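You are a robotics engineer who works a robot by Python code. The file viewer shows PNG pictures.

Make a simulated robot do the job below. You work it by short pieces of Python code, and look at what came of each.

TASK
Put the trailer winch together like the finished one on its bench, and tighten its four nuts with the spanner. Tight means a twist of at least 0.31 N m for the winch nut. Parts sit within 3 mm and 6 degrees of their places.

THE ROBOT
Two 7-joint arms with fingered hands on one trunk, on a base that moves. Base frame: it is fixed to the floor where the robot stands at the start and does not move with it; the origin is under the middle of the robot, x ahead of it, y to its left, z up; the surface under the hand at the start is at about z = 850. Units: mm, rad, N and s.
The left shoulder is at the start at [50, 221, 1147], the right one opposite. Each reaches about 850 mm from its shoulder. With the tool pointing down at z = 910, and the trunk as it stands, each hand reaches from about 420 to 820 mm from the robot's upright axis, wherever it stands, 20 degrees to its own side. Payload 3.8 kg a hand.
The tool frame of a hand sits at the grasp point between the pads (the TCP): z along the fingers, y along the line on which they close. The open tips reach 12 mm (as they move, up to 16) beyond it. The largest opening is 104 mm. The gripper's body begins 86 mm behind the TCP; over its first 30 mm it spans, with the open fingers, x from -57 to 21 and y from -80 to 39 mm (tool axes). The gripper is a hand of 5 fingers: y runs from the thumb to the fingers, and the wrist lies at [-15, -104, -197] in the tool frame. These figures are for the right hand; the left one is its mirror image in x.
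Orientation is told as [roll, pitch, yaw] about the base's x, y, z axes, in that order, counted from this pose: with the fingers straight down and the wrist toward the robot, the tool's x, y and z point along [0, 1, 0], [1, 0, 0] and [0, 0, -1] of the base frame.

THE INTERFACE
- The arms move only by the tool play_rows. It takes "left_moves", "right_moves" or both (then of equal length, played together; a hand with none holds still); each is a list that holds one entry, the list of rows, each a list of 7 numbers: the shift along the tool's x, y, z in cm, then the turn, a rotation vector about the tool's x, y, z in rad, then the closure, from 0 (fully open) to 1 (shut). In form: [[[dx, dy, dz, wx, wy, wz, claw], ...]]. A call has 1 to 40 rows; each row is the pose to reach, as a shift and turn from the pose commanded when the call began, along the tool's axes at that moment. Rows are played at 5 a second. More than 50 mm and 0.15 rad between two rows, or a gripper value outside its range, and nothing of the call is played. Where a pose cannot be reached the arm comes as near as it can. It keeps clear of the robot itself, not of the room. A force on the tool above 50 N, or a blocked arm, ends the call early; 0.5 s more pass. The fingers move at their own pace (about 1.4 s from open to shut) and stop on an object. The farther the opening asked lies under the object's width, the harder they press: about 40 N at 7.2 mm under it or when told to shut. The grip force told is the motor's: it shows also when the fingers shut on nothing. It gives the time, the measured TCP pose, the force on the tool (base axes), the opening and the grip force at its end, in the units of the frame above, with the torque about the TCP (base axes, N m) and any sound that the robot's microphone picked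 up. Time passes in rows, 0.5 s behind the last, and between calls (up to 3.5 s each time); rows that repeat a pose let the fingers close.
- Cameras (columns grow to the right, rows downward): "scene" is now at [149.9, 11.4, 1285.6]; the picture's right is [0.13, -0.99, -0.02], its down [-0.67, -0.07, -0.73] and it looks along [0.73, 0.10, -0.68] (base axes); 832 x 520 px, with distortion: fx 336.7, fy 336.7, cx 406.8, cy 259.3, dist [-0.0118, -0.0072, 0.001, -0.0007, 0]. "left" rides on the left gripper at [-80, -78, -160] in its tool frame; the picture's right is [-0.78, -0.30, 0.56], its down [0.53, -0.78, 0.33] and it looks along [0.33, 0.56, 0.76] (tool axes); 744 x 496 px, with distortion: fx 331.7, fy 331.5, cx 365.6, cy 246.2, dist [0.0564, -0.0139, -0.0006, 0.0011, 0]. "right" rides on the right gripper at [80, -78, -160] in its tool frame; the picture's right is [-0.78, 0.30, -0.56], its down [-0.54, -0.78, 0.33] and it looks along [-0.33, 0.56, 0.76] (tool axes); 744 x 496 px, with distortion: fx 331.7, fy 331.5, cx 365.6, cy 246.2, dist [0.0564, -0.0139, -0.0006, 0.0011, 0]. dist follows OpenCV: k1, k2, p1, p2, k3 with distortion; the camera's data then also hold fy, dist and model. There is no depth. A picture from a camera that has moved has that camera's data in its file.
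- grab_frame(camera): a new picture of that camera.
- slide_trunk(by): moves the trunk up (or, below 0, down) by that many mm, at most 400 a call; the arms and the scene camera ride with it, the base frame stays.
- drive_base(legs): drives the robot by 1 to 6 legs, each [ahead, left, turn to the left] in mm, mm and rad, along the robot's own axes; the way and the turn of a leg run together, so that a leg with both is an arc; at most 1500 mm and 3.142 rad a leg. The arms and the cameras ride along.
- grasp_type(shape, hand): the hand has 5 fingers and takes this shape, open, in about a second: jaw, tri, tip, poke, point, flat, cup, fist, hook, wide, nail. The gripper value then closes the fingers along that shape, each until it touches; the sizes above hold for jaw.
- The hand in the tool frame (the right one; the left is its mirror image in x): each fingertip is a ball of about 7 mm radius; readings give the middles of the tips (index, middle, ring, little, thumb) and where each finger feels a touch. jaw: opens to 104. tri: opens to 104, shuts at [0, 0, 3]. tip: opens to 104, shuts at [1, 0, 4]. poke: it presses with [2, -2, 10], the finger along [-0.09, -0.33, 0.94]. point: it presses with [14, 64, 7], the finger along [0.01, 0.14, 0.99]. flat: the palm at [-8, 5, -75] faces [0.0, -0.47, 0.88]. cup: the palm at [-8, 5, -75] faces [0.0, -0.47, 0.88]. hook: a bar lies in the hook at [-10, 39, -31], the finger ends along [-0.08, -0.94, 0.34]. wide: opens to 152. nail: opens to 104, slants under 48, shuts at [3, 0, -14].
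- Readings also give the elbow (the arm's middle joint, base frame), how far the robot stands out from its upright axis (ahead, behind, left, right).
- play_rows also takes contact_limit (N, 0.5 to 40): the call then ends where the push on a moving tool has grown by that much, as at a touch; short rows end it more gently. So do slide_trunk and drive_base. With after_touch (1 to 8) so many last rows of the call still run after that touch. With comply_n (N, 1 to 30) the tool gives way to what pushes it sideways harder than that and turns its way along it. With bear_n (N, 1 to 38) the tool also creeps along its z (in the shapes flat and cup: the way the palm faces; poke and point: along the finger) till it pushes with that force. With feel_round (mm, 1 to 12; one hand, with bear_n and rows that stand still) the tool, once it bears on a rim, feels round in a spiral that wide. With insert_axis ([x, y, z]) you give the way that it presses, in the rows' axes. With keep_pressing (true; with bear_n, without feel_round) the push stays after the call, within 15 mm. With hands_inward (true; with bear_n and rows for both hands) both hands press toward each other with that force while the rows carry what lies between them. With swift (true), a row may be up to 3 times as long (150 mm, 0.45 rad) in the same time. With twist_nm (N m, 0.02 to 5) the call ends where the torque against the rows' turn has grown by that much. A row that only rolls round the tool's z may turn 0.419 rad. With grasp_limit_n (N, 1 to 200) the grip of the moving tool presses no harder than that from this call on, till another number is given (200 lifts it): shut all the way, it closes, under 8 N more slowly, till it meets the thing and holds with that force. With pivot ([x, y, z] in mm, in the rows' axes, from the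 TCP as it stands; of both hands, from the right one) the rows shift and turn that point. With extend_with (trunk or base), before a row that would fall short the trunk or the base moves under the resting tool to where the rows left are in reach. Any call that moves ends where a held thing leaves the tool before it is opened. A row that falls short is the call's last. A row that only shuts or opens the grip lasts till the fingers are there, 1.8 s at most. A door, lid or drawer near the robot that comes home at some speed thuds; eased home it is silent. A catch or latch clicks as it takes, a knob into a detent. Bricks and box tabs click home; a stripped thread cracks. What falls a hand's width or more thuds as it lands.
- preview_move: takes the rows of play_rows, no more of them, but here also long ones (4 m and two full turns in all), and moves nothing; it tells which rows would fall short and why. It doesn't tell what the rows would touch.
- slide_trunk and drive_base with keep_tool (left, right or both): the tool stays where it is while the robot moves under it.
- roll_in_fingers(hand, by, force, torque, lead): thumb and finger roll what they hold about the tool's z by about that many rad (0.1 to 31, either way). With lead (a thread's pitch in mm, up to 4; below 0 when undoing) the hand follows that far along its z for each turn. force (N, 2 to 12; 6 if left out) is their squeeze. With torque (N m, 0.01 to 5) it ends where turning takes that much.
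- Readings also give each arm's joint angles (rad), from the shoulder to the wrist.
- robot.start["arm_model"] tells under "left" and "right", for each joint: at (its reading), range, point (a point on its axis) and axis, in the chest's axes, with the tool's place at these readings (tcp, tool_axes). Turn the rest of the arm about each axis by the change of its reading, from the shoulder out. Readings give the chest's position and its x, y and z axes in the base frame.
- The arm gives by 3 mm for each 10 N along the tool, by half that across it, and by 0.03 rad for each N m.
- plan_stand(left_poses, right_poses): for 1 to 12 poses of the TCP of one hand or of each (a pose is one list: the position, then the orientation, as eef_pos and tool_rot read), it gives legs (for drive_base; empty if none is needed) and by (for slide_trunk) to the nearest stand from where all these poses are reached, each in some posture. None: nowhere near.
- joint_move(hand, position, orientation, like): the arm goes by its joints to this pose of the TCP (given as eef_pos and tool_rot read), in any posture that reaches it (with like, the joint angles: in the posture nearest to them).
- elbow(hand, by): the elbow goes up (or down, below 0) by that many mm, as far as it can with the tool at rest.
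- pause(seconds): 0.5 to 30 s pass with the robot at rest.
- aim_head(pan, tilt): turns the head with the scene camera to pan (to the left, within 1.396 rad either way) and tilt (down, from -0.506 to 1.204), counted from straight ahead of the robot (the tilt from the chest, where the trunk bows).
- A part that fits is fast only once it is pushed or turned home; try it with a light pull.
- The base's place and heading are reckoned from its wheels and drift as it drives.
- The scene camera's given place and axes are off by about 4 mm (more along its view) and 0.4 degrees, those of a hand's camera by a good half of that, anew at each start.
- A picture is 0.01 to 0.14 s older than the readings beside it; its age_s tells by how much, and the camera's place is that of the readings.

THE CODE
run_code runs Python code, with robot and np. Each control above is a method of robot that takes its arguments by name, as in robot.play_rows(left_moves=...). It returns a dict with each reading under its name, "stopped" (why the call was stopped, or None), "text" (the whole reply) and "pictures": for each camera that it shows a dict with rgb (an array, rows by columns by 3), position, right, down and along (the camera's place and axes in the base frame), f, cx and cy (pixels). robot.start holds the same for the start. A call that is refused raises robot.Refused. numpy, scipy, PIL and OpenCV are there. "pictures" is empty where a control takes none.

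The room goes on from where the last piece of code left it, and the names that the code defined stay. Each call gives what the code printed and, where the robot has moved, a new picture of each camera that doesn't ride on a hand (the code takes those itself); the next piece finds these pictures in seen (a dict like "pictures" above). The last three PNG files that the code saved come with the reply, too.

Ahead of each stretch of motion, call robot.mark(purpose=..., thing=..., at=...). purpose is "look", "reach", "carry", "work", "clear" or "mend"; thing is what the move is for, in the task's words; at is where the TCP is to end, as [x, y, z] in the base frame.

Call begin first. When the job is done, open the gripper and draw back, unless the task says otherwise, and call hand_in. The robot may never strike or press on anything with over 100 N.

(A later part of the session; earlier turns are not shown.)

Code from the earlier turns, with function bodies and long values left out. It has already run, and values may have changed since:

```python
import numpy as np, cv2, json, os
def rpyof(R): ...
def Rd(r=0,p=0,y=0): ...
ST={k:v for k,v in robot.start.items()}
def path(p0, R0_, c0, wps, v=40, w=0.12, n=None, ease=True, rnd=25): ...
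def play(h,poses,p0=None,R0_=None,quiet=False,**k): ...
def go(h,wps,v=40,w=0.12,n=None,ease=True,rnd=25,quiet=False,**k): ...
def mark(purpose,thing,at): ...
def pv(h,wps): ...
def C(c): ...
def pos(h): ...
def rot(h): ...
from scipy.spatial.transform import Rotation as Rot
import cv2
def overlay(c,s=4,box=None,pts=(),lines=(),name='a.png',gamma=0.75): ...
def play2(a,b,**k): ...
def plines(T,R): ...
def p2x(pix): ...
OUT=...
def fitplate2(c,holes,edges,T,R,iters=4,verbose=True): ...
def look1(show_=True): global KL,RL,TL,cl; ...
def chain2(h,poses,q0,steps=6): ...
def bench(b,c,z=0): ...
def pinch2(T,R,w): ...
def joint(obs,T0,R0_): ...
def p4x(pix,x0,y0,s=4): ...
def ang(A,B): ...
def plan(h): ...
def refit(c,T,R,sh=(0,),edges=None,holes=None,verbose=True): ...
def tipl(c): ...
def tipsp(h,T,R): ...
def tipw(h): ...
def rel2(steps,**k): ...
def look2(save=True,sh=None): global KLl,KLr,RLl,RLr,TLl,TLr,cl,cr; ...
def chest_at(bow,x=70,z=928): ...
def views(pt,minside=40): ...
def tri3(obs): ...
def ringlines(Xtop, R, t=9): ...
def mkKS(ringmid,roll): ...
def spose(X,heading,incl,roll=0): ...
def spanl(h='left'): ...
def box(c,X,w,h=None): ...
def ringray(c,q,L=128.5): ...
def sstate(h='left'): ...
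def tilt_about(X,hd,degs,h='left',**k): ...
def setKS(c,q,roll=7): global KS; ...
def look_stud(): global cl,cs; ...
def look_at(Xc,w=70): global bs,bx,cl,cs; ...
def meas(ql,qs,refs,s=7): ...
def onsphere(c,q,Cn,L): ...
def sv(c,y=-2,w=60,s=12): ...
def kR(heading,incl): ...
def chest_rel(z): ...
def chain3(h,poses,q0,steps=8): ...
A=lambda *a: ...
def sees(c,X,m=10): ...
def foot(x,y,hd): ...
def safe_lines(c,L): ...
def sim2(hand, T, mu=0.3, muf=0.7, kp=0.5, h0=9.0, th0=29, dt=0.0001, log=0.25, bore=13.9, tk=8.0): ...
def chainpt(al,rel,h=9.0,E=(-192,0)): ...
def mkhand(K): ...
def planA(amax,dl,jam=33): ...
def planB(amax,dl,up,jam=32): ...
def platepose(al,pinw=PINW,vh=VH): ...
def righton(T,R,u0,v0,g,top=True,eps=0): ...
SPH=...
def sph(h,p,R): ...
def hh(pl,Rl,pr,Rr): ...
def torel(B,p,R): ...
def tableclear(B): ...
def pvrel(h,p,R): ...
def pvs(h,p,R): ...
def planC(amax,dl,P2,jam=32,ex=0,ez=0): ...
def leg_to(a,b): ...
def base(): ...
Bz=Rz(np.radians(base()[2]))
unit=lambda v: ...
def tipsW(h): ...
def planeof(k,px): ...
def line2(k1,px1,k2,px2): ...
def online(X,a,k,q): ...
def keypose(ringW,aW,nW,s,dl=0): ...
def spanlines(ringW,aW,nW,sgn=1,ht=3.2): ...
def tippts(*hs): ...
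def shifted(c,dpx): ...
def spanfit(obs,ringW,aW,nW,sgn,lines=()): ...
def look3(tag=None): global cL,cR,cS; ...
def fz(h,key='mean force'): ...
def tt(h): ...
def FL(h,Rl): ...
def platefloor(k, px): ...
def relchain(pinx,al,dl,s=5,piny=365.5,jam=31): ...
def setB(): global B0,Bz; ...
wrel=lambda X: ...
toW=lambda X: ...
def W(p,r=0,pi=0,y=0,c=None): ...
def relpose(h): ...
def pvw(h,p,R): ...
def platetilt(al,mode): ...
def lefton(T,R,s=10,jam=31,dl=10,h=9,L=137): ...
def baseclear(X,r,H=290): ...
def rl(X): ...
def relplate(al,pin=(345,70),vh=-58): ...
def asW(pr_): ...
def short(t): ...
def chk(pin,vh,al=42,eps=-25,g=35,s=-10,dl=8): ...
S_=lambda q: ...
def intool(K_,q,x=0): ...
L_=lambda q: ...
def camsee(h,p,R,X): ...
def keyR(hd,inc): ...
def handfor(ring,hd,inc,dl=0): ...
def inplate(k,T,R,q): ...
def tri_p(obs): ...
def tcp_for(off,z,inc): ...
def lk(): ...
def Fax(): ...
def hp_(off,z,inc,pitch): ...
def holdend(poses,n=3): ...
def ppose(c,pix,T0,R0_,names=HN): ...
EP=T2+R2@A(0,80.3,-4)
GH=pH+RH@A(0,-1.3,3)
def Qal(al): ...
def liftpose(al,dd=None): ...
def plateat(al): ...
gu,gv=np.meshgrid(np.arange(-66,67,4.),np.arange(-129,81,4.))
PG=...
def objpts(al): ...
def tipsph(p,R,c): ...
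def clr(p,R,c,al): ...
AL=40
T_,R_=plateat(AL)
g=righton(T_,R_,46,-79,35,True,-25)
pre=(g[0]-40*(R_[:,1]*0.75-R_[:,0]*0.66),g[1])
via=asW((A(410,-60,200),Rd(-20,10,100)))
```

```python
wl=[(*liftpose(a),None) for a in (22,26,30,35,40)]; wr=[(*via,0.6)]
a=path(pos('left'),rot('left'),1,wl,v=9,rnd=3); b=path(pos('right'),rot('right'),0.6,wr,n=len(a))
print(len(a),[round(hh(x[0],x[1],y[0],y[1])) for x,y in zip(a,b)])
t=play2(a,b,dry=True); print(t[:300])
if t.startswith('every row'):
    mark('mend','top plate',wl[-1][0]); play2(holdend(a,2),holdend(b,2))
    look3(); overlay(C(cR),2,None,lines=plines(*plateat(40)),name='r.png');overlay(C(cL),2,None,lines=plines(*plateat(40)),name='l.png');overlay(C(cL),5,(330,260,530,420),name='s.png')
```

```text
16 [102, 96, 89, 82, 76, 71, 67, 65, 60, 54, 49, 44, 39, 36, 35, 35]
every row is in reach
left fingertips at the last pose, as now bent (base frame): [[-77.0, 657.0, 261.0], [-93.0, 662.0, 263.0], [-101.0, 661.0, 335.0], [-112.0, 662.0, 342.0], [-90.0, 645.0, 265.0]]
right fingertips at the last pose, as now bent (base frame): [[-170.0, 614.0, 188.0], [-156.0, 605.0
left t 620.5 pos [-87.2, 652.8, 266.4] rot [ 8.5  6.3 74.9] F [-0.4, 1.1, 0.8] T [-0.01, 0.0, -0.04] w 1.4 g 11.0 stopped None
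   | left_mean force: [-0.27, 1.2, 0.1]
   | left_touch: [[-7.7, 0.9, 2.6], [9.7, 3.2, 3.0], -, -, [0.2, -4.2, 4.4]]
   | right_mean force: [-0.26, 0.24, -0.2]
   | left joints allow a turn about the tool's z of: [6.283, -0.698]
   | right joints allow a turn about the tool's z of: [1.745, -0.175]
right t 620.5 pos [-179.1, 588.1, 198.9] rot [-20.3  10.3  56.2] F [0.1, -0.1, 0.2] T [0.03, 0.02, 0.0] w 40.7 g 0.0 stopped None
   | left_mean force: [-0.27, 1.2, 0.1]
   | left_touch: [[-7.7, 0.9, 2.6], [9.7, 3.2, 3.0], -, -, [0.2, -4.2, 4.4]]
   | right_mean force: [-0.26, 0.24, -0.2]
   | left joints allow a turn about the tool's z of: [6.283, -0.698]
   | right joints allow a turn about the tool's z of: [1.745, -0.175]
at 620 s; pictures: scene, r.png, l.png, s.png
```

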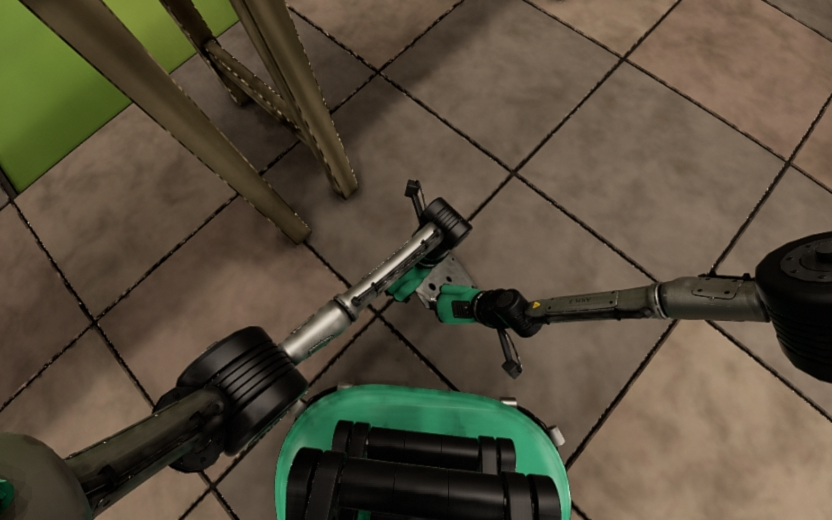

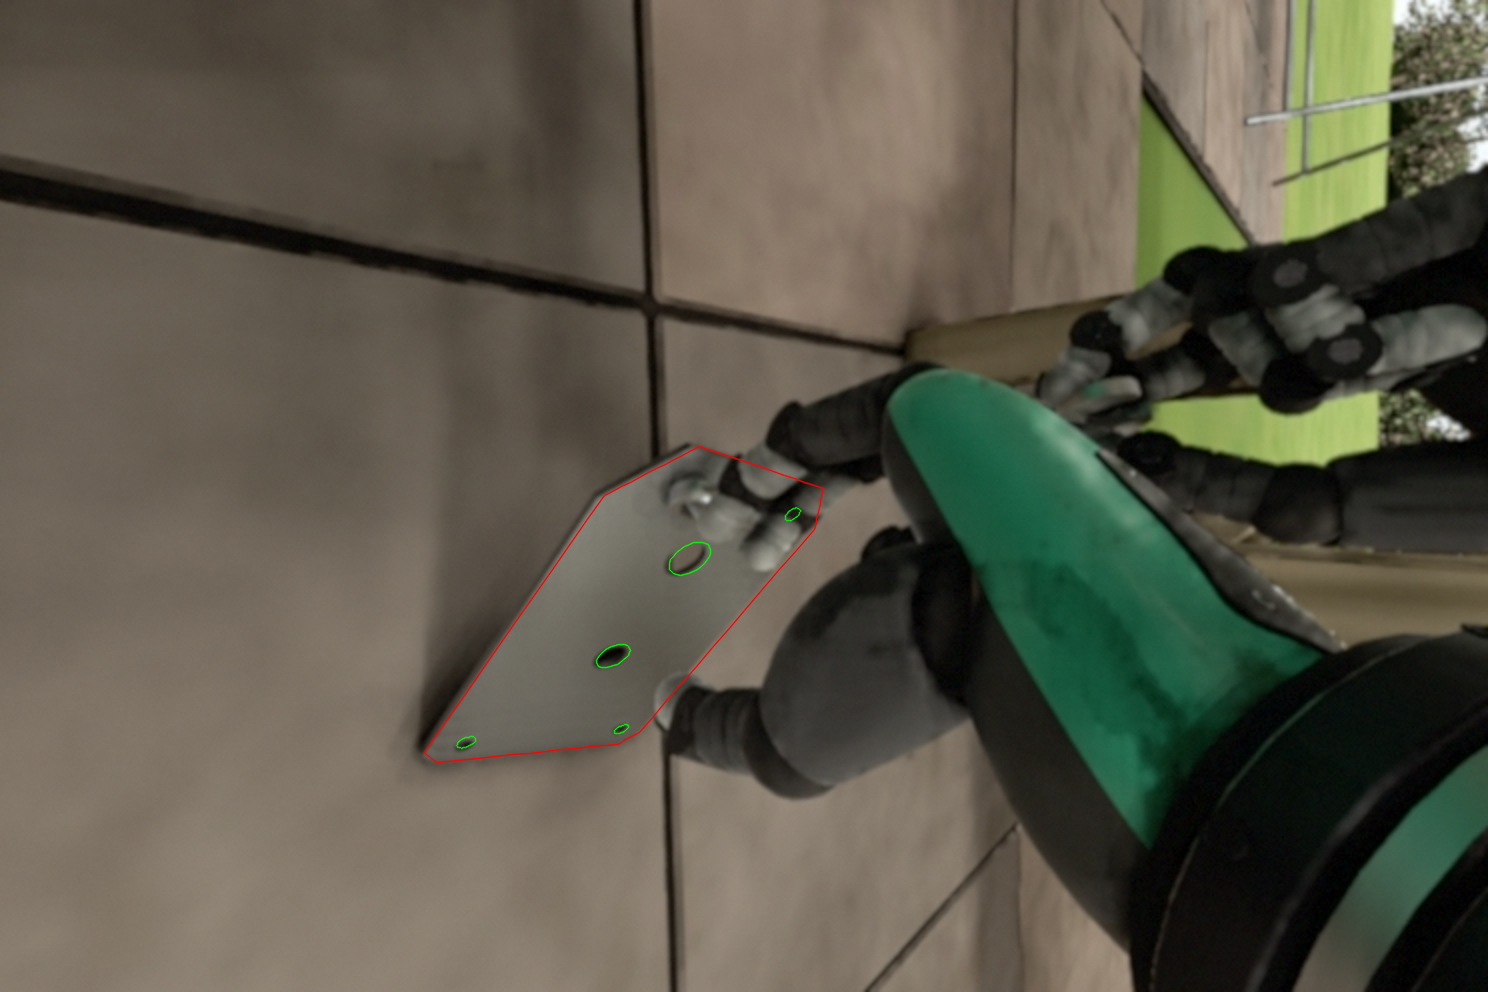

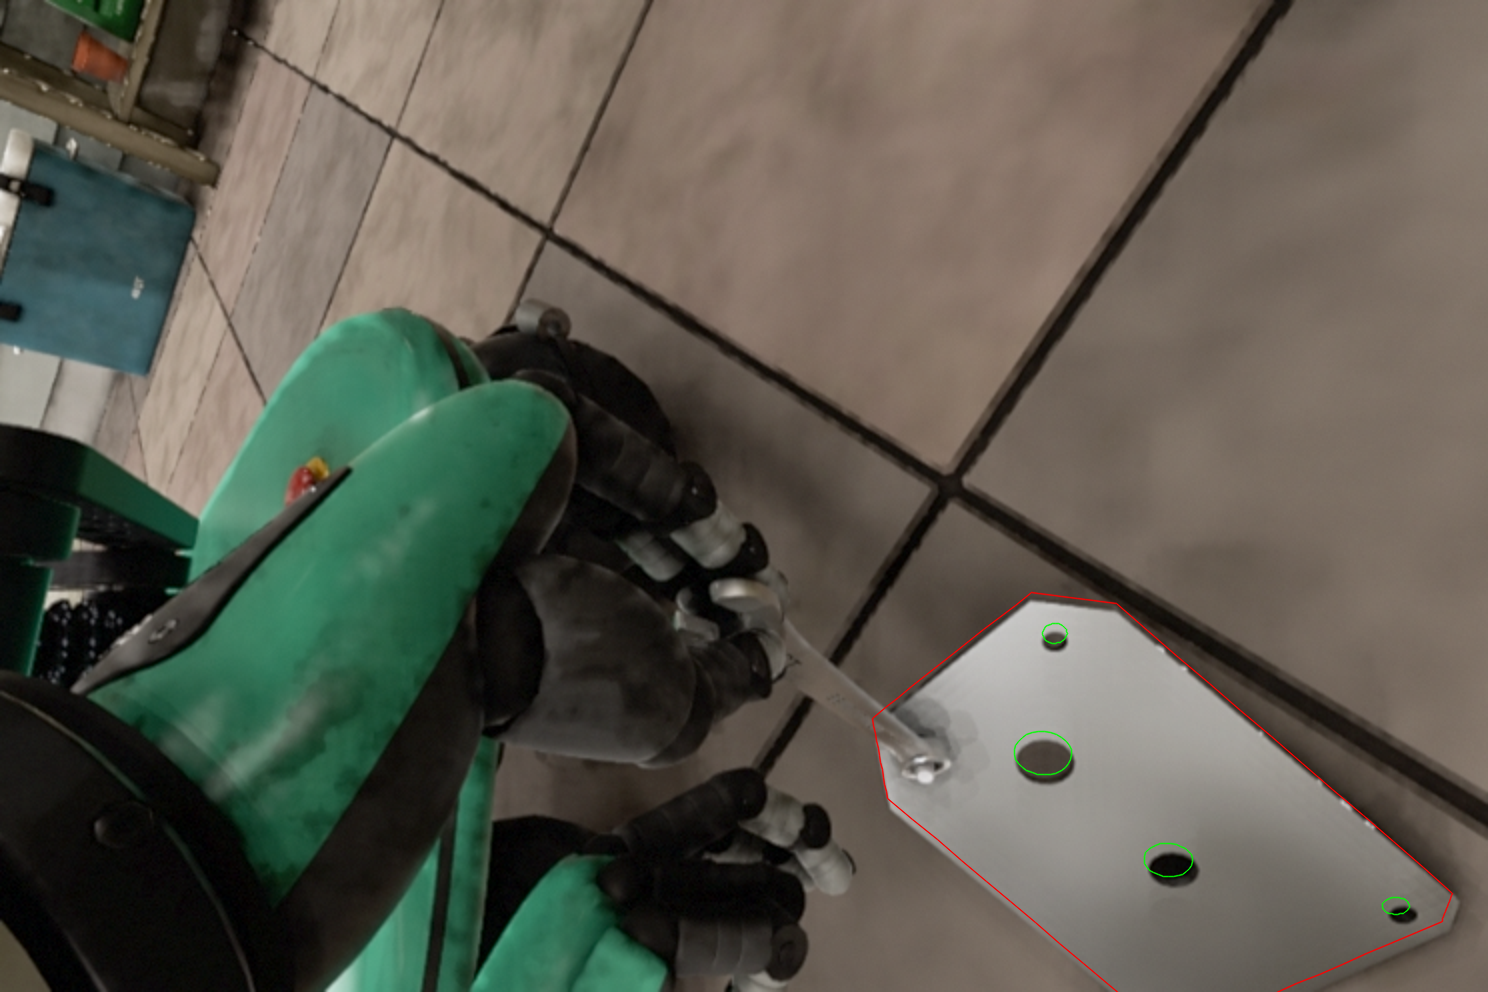

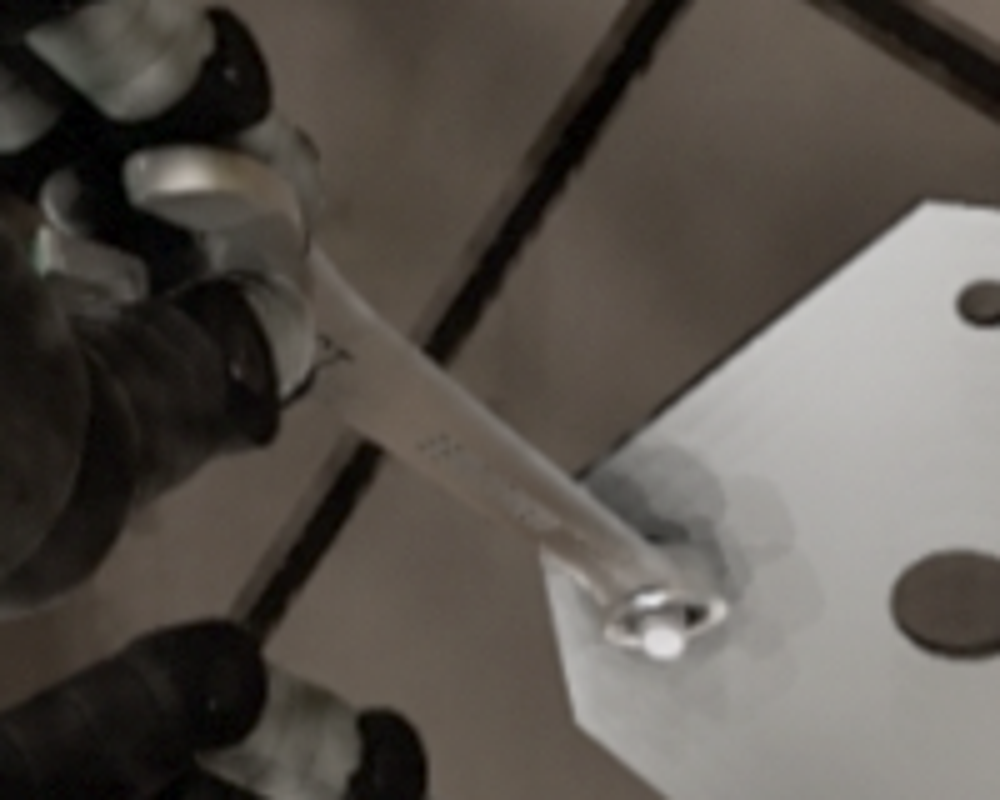

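```python
print(short(pv('right',[pre,g])))
mark('mend','top plate',g[0])
go('right',[(*pre,0.6)],v=20,w=0.11)
look3(); overlay(C(cR),2,None,lines=plines(*plateat(40)),pts=tippts('right'),name='r.png');overlay(C(cL),2,None,lines=plines(*plateat(40)),pts=tippts('right'),name='l.png')
```

```text
every row is in reach
right t 622.8 pos [-171.1, 634.0, 127.6] rot [-24.5  27.8  98.9] F [0.7, 0.0, 0.2] T [-0.01, -0.01, 0.03] w 40.8 g 0.0 stopped None
   | left_touch: [[-8.1, 0.9, 2.9], [8.3, 2.4, 2.6], -, -, [-0.8, -3.8, 4.0]]
   | right joints allow a turn about the tool's z of: [0.873, 0.0]
at 623 s; pictures: scene, r.png, l.png
```

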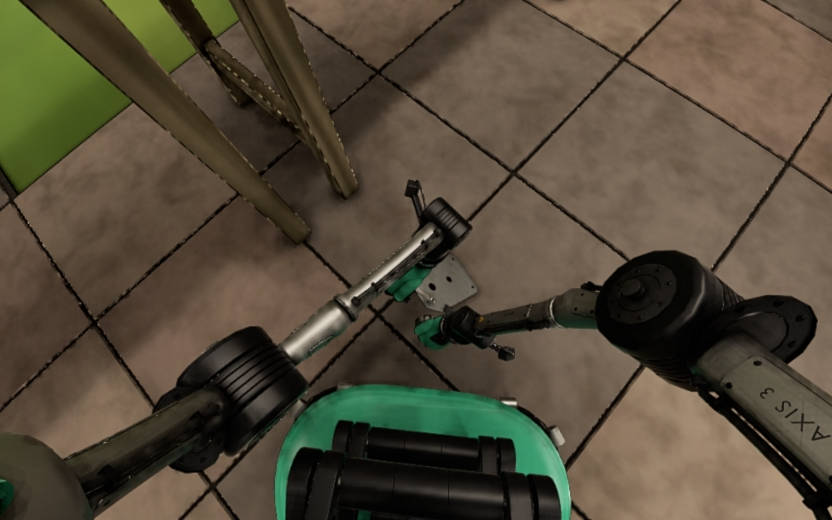

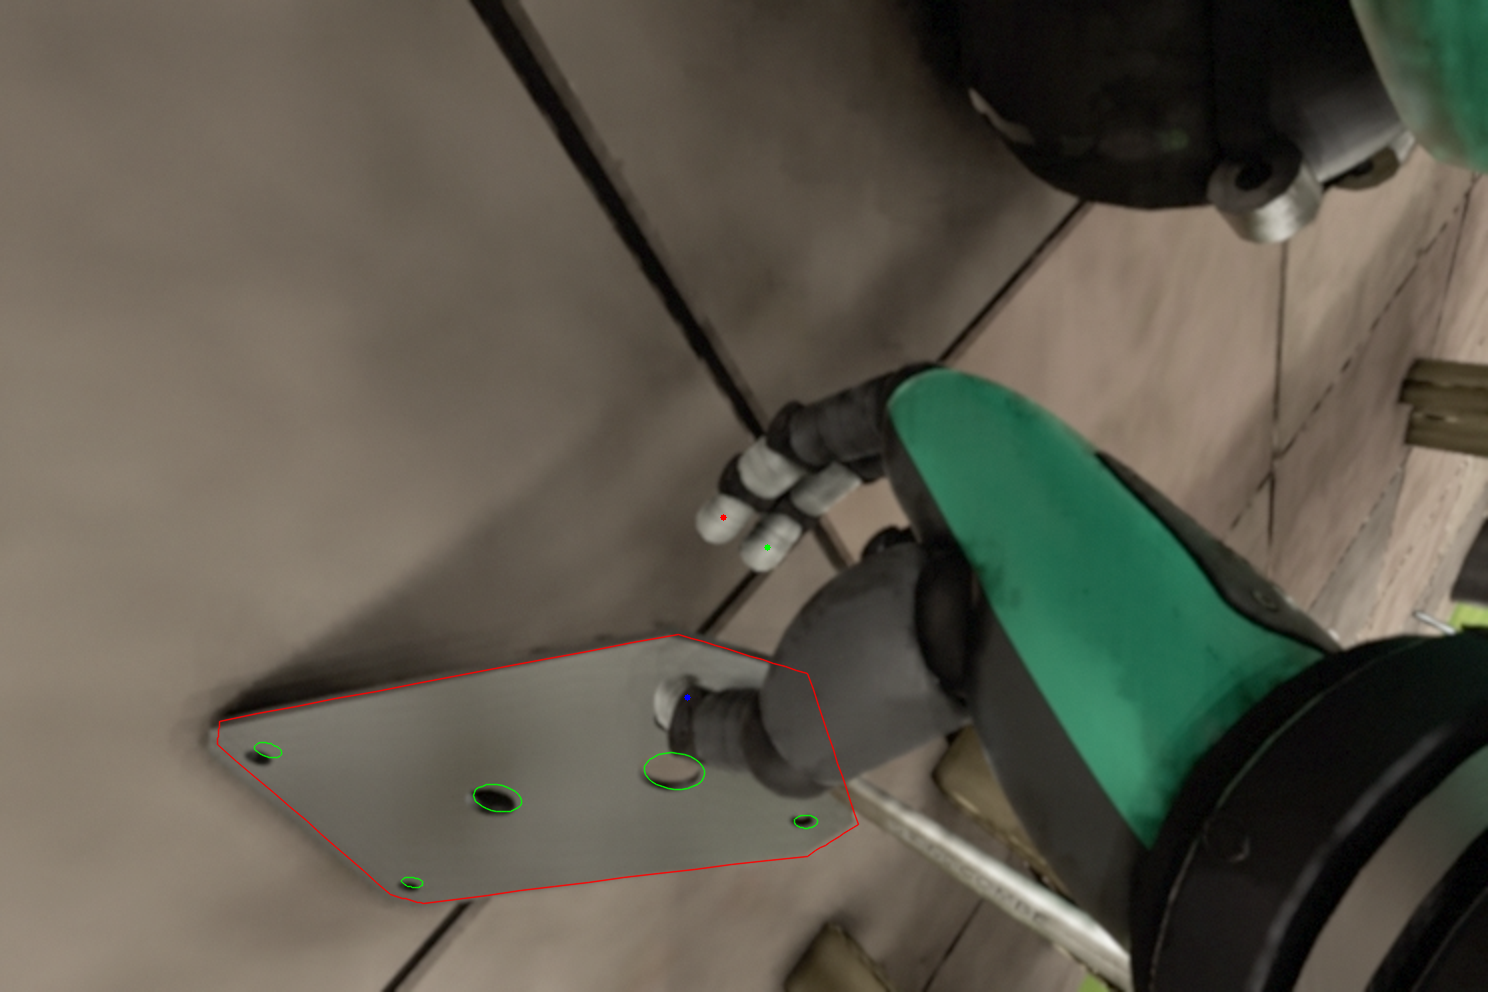

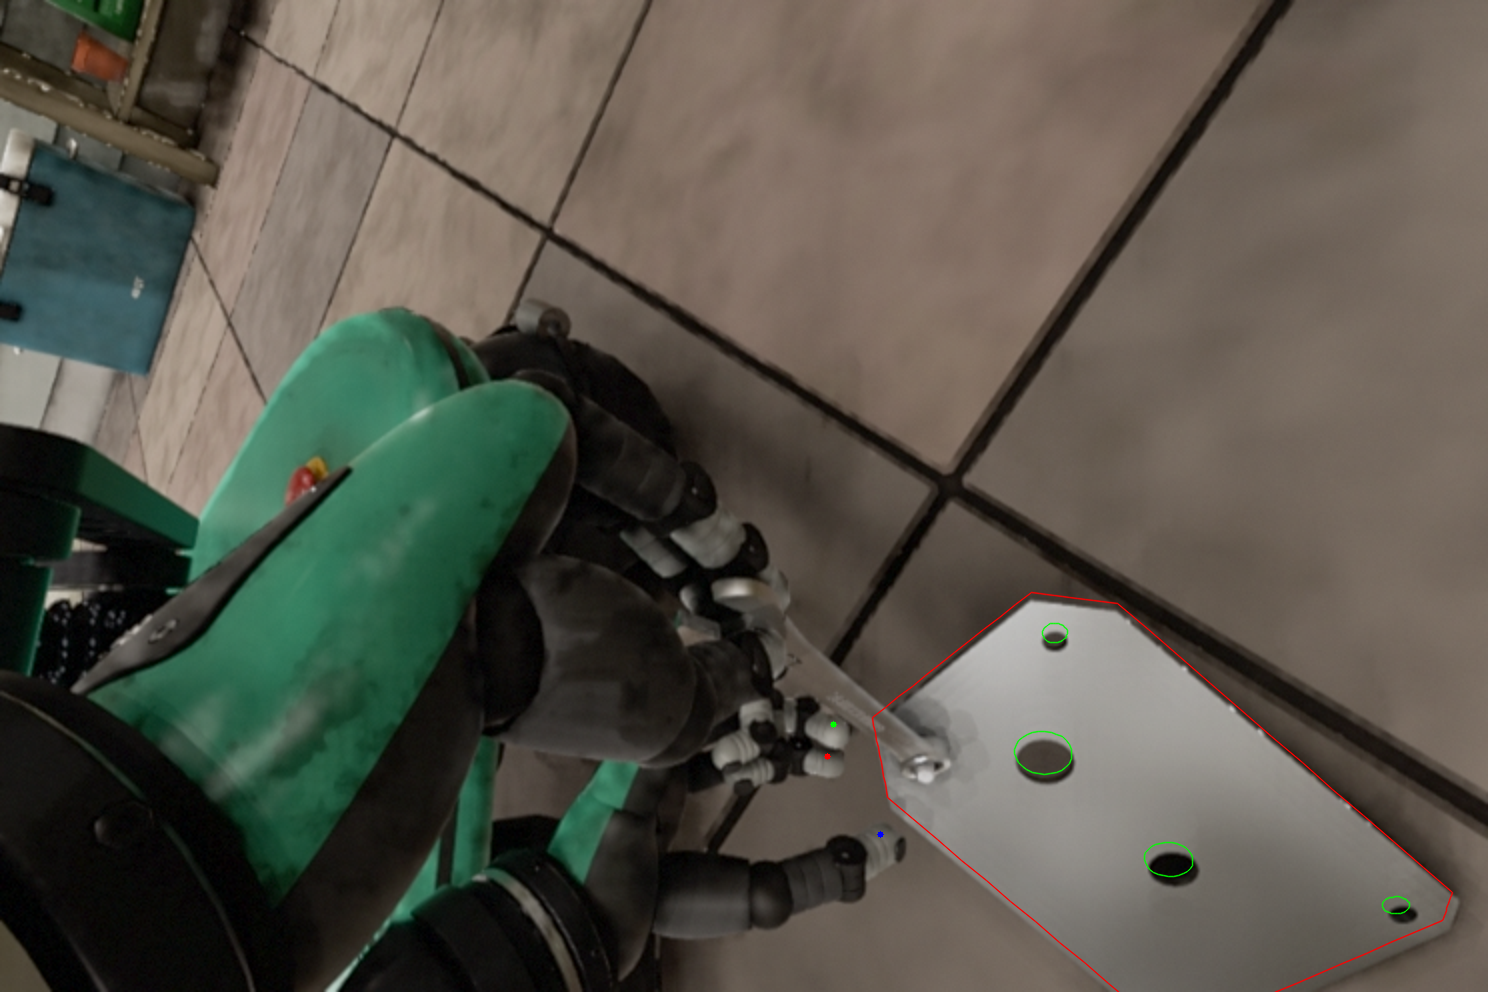

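```python
T1,R1=ppose(cR,p2x([(494,802),(672,774),(411,884),(259,758),(805,822)]),*plateat(40))
T2,R2=fitplate2(C(cR),['axle','FL','BL','FR'],[(0,0.05,0.9),(4,0.1,0.9),(6,0.1,0.9)],T1,R1)
g2=righton(T2,R2,46,-79,35,True,-25); print((g2[0]-g[0]).round(1),np.degrees(Rot.from_matrix(g2[1]@g[1].T).as_rotvec()).round(1))
print(((tipsW('right')-T2)@R2).round(1))
print(short(pv('right',[(g2[0],g[1])])))
```

```text
res 0.2 pin rel [418.2   3.6 129. ] alpha 40.1 roll 0.8 vh 308.1 edge z 2.5 0.9
plate [-108.02  538.64   54.93] [-39.62  -0.32 173.76] rms 0.32 [('axle', 46), ('FL', 48), ('BL', 48), ('FR', 48)] []
[-1.4 -2.4  0. ] [-0.4  0.3  0.8]
[[  85.7 -116.6  -27.5]
 [  69.6 -127.   -28. ]
 [  80.2 -167.6   30.5]
 [  72.7 -178.1   34.2]
 [  65.5 -102.1   22.7]]
every row is in reach
at 623 s; pictures: scene
```

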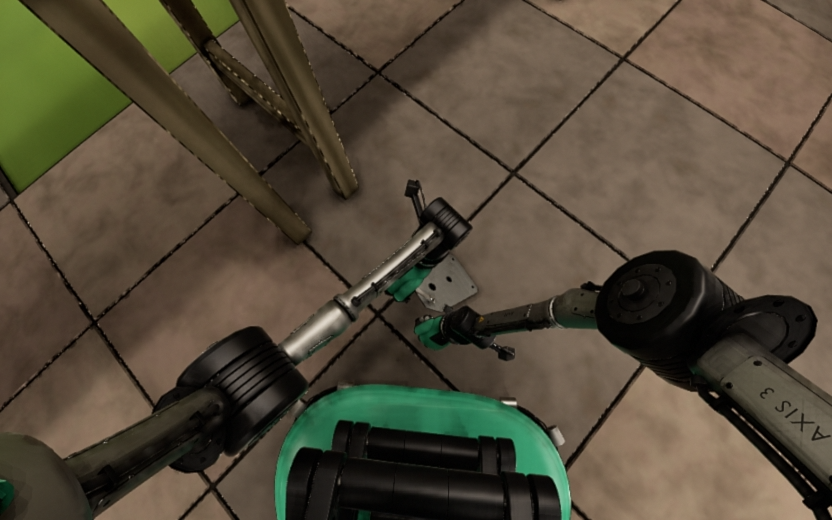

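```python
g2=righton(T2,R2,44.5,-79,35,True,-25)
mark('mend','top plate',g2[0])
go('right',[(g2[0],g[1],0.72)],v=10,contact_limit=5)
print(((tipsW('right')-T2)@R2).round(1),tt('right'))
look3(); overlay(C(cR),3,(200,200,520,480),lines=plines(T2,R2),pts=tippts('right'),name='r.png');overlay(C(cL),4,(340,280,580,480),pts=tippts('right'),name='l.png')
```

```text
right t 627.3 pos [-145.4, 607.5, 105.8] rot [-25.   28.1  98.6] F [-1.6, 0.3, 1.6] T [0.0, -0.05, 0.02] w 27.2 g 0.0 stopped None
   | left_touch: [[-7.3, 1.0, 2.9], [8.2, 3.6, 3.1], -, -, [-0.5, -3.8, 3.9]]
   | right_touch: [-, -, [-30.8, 12.3, -29.0], -, -]
   | right joints allow a turn about the tool's z of: [0.349, -0.524]
[[  54.   -82.5  -23.1]
 [  40.5  -92.2  -22.6]
 [  51.3 -134.    27.5]
 [  46.3 -146.1   31.3]
 [  39.2  -71.6   15.5]] None None None
at 627 s; pictures: scene, r.png, l.png
```

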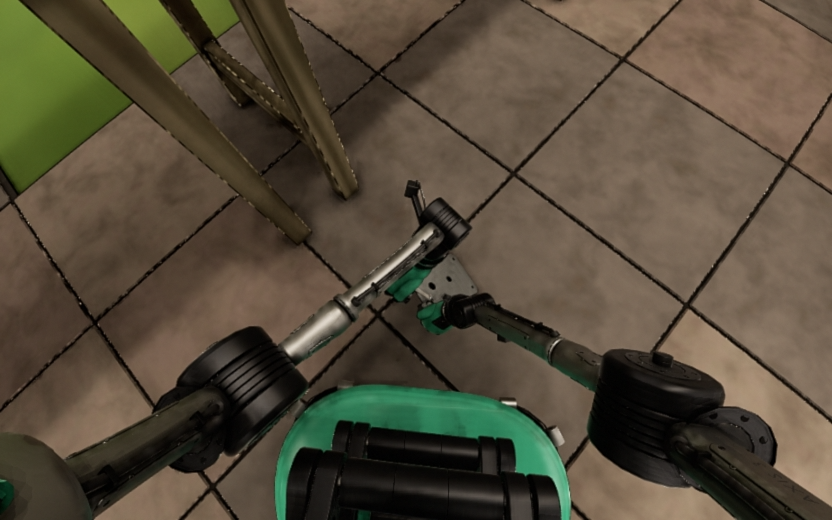

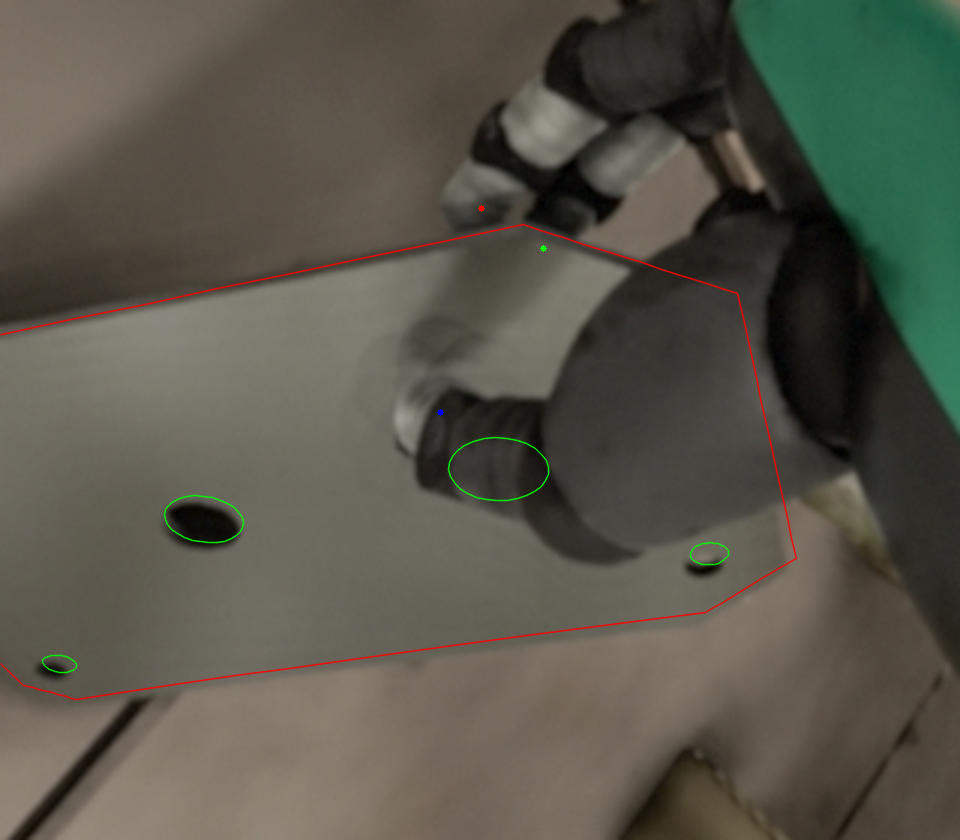

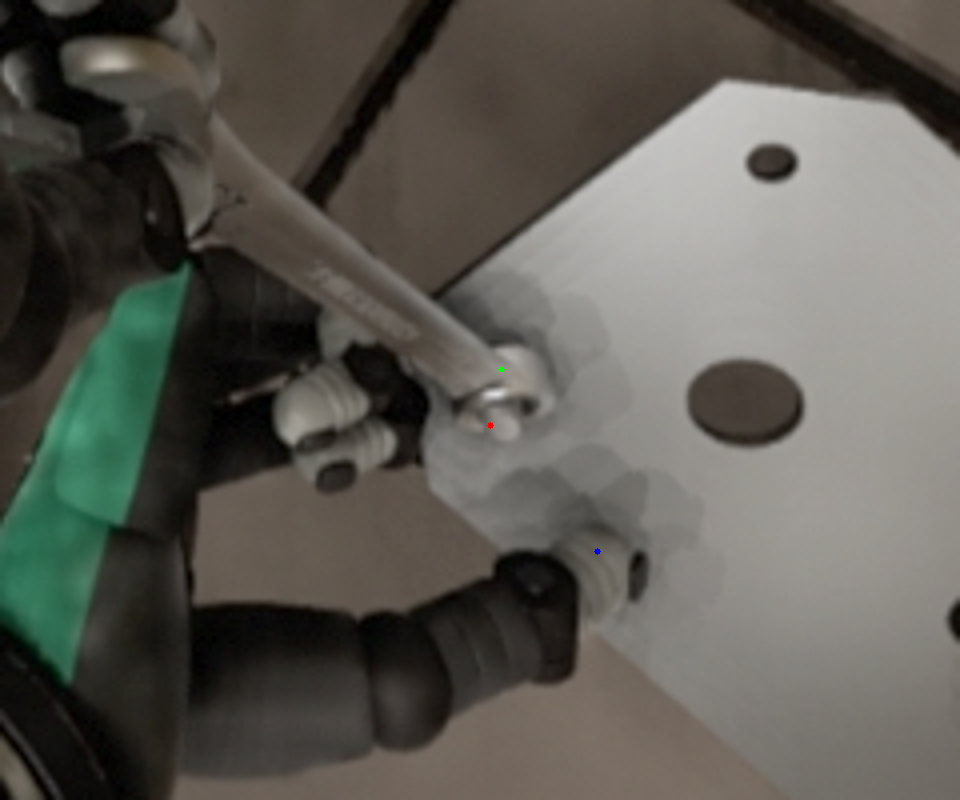

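```python
p=pos('right')+R2@A(2.0,-1.5,0.8); Rg=rot('right').copy()
play('right',[(p,Rg,0.85),(p,Rg,1),(p,Rg,1),(p,Rg,1)],grasp_limit_n=15)
print(((tipsW('right')-T2)@R2).round(1),tt('right'),ST['left_wrist_force'])
look3(); overlay(C(cR),3,(200,200,520,480),lines=plines(T2,R2),pts=tippts('right'),name='r.png');overlay(C(cL),4,(340,280,580,480),pts=tippts('right'),name='l.png')
```

```text
right t 629.6 pos [-148.8, 607.5, 108.0] rot [-24.9  28.3  98.5] F [0.0, -0.7, -0.1] T [-0.07, 0.0, -0.08] w 1.8 g 15.4 stopped None
   | left_mean force: [-0.38, 0.7, 0.2]
   | left_touch: [[-8.1, 2.6, 3.1], [8.8, 2.7, 3.0], -, -, [-1.2, -3.4, 3.3]]
   | right_mean force: [-0.43, -0.23, -0.5]
   | right_touch: [[9.0, 3.2, 2.2], [-9.2, 4.0, 0.4], -, -, [1.0, -1.8, 3.8]]
   | right joints allow a turn about the tool's z of: [0.349, -0.524]
[[  55.5  -78.3   -7.9]
 [  40.8  -88.5   -8.5]
 [  59.3 -142.4   33.5]
 [  53.  -151.7   35.5]
 [  46.4  -79.2    5.5]] [9.0, 3.2, 2.2] [-9.2, 4.0, 0.4] [1.0, -1.8, 3.8] [-0.7, 1.2, -0.2]
at 630 s; pictures: scene, r.png, l.png
```

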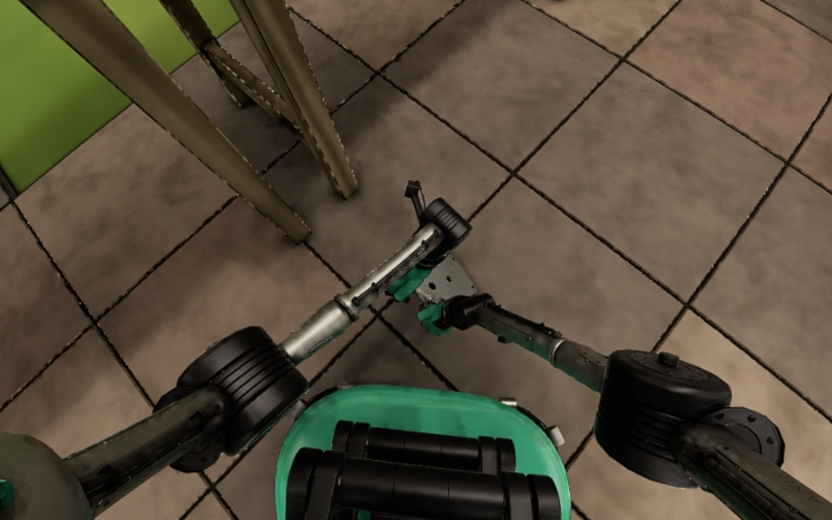

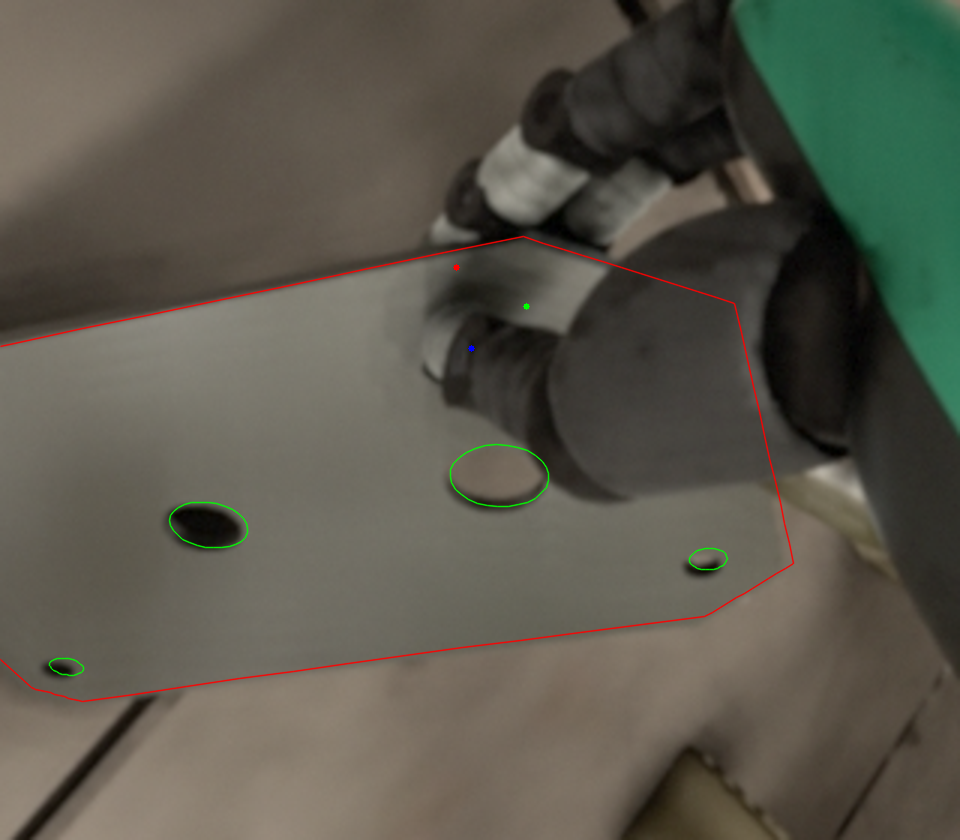

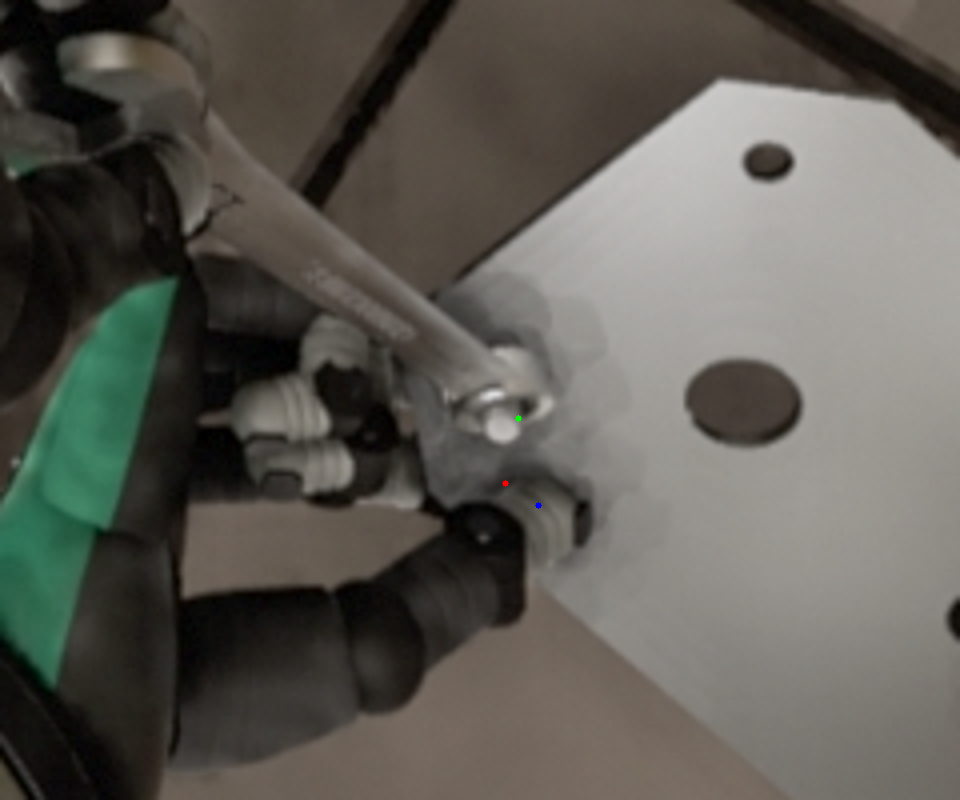

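```python
Tc,Rc=plateat(40)
rc=Tc+Rc@A(31,-112,9); pL,RLh=pos('left').copy(),rot('left').copy()
dv=(pL-rc); nP=Rc[:,2]; ax=unit(np.cross(nP,dv))   # turning about ax lowers the handle
Q=Rot.from_rotvec(ax*np.radians(9)).as_matrix()
p1=rc+Q@dv; R1h=Q@RLh
print(((p1-Tc)@Rc).round(1))
wps=[(p1,R1h,None),(p1+nP*26,R1h,None)]
print(short(pv('left',[w[:2] for w in wps])),[round(hh(w[0],w[1],pos('right'),rot('right'))) for w in wps])
mark('mend','spanner',wps[-1][0])
play('left',holdend(path(pL,RLh,1,wps,v=6,rnd=2),2))
print(tt('right'),tt('left'))
look3(); overlay(C(cR),2,None,lines=plines(T2,R2),pts=tippts('right'),name='r.png');overlay(C(cL),4,(340,260,580,460),pts=tippts('right'),name='l.png')
```

```text
[  -9.4 -233.7   69.8]
every row is in reach [61, 61]
left t 632.9 pos [-83.6, 656.1, 280.1] rot [ 9.5 14.5 76.8] F [-0.5, 0.2, 0.6] T [0.04, 0.04, -0.05] w 1.8 g 10.2 stopped None
   | left_mean force: [0.02, -0.09, 0.15]
   | left_touch: [[-9.2, 0.5, 3.8], [9.2, 1.1, 2.4], -, -, [-0.1, -4.2, 2.6]]
   | right_mean force: [-0.39, 0.85, -0.08]
   | right_touch: [[7.3, 1.1, 2.7], [-10.9, 7.1, 3.1], -, -, [-0.1, -2.1, 3.8]]
   | left joints allow a turn about the tool's z of: [6.283, -0.698]
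[7.3, 1.1, 2.7] [-10.9, 7.1, 3.1] [-0.1, -2.1, 3.8] [-9.2, 0.5, 3.8] [9.2, 1.1, 2.4] [-0.1, -4.2, 2.6]
at 633 s; pictures: scene, r.png, l.png
```

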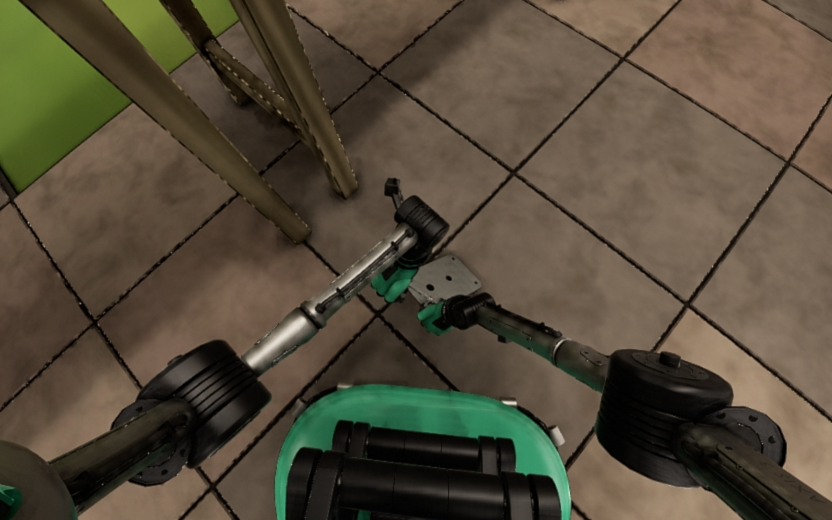

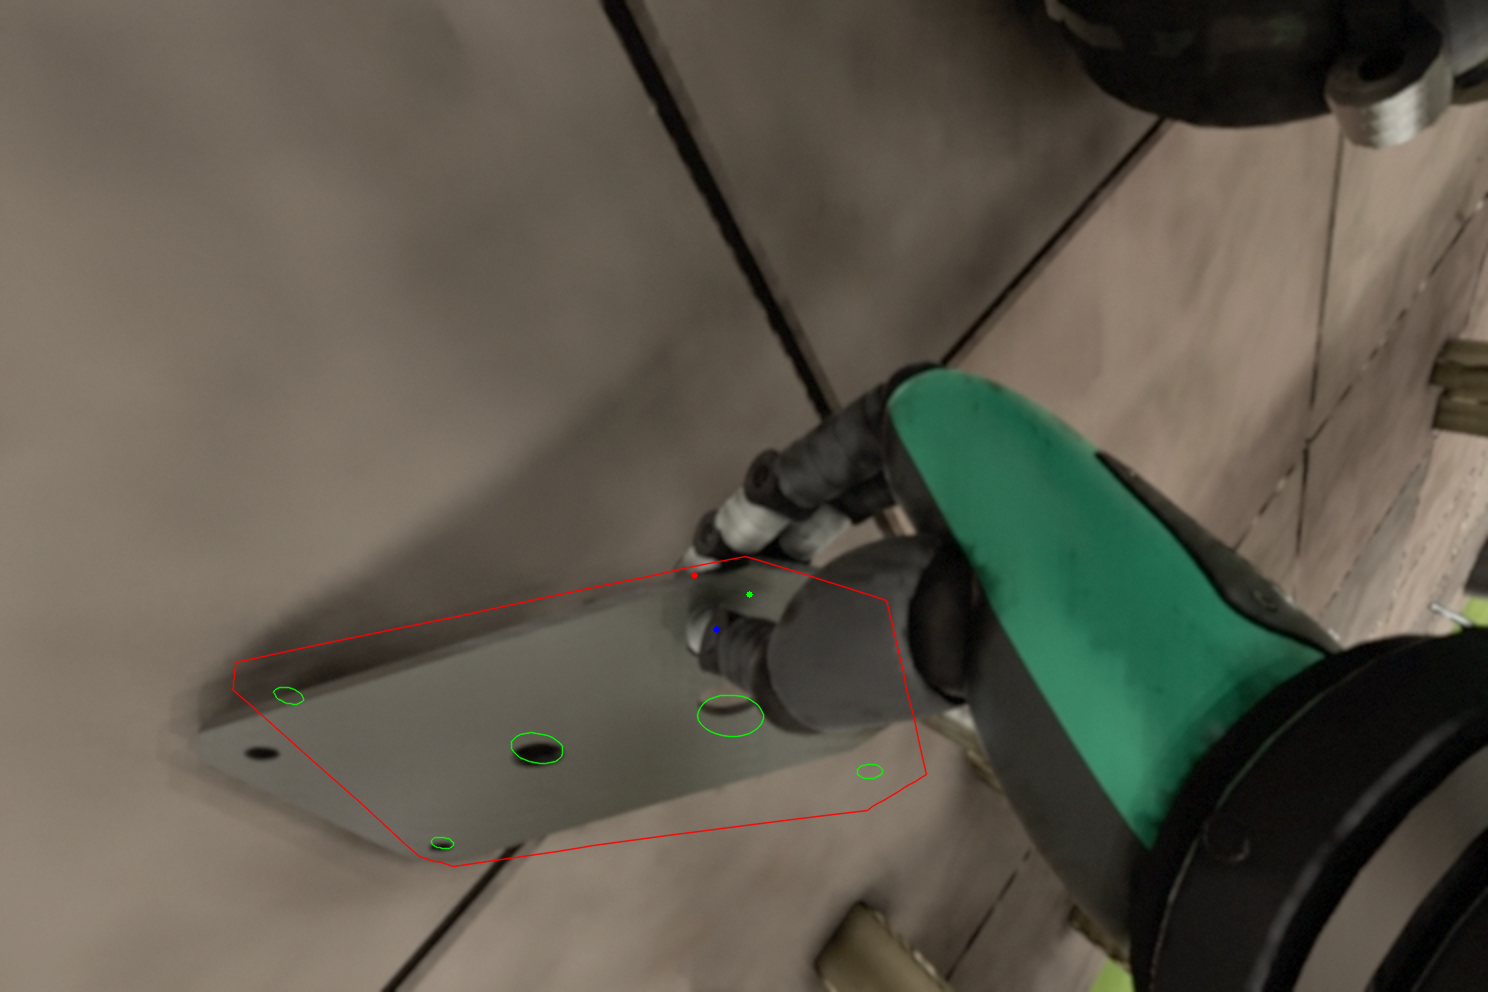

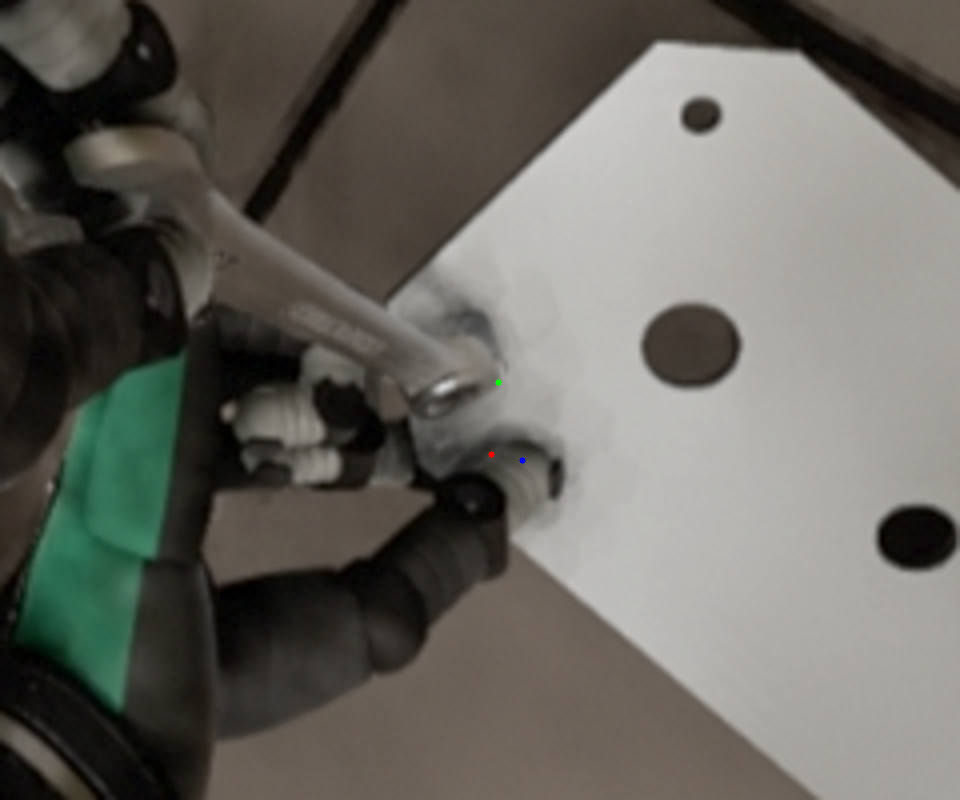

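```python
overlay(C(cL),14,(425,325,490,380),name='l.png',gamma=1.2);overlay(C(cL),2,None,name='s.png');overlay(C(cR),5,(340,270,540,430),name='r.png',gamma=0.6)
```

```text
at 633 s; pictures: l.png, s.png, r.png
```

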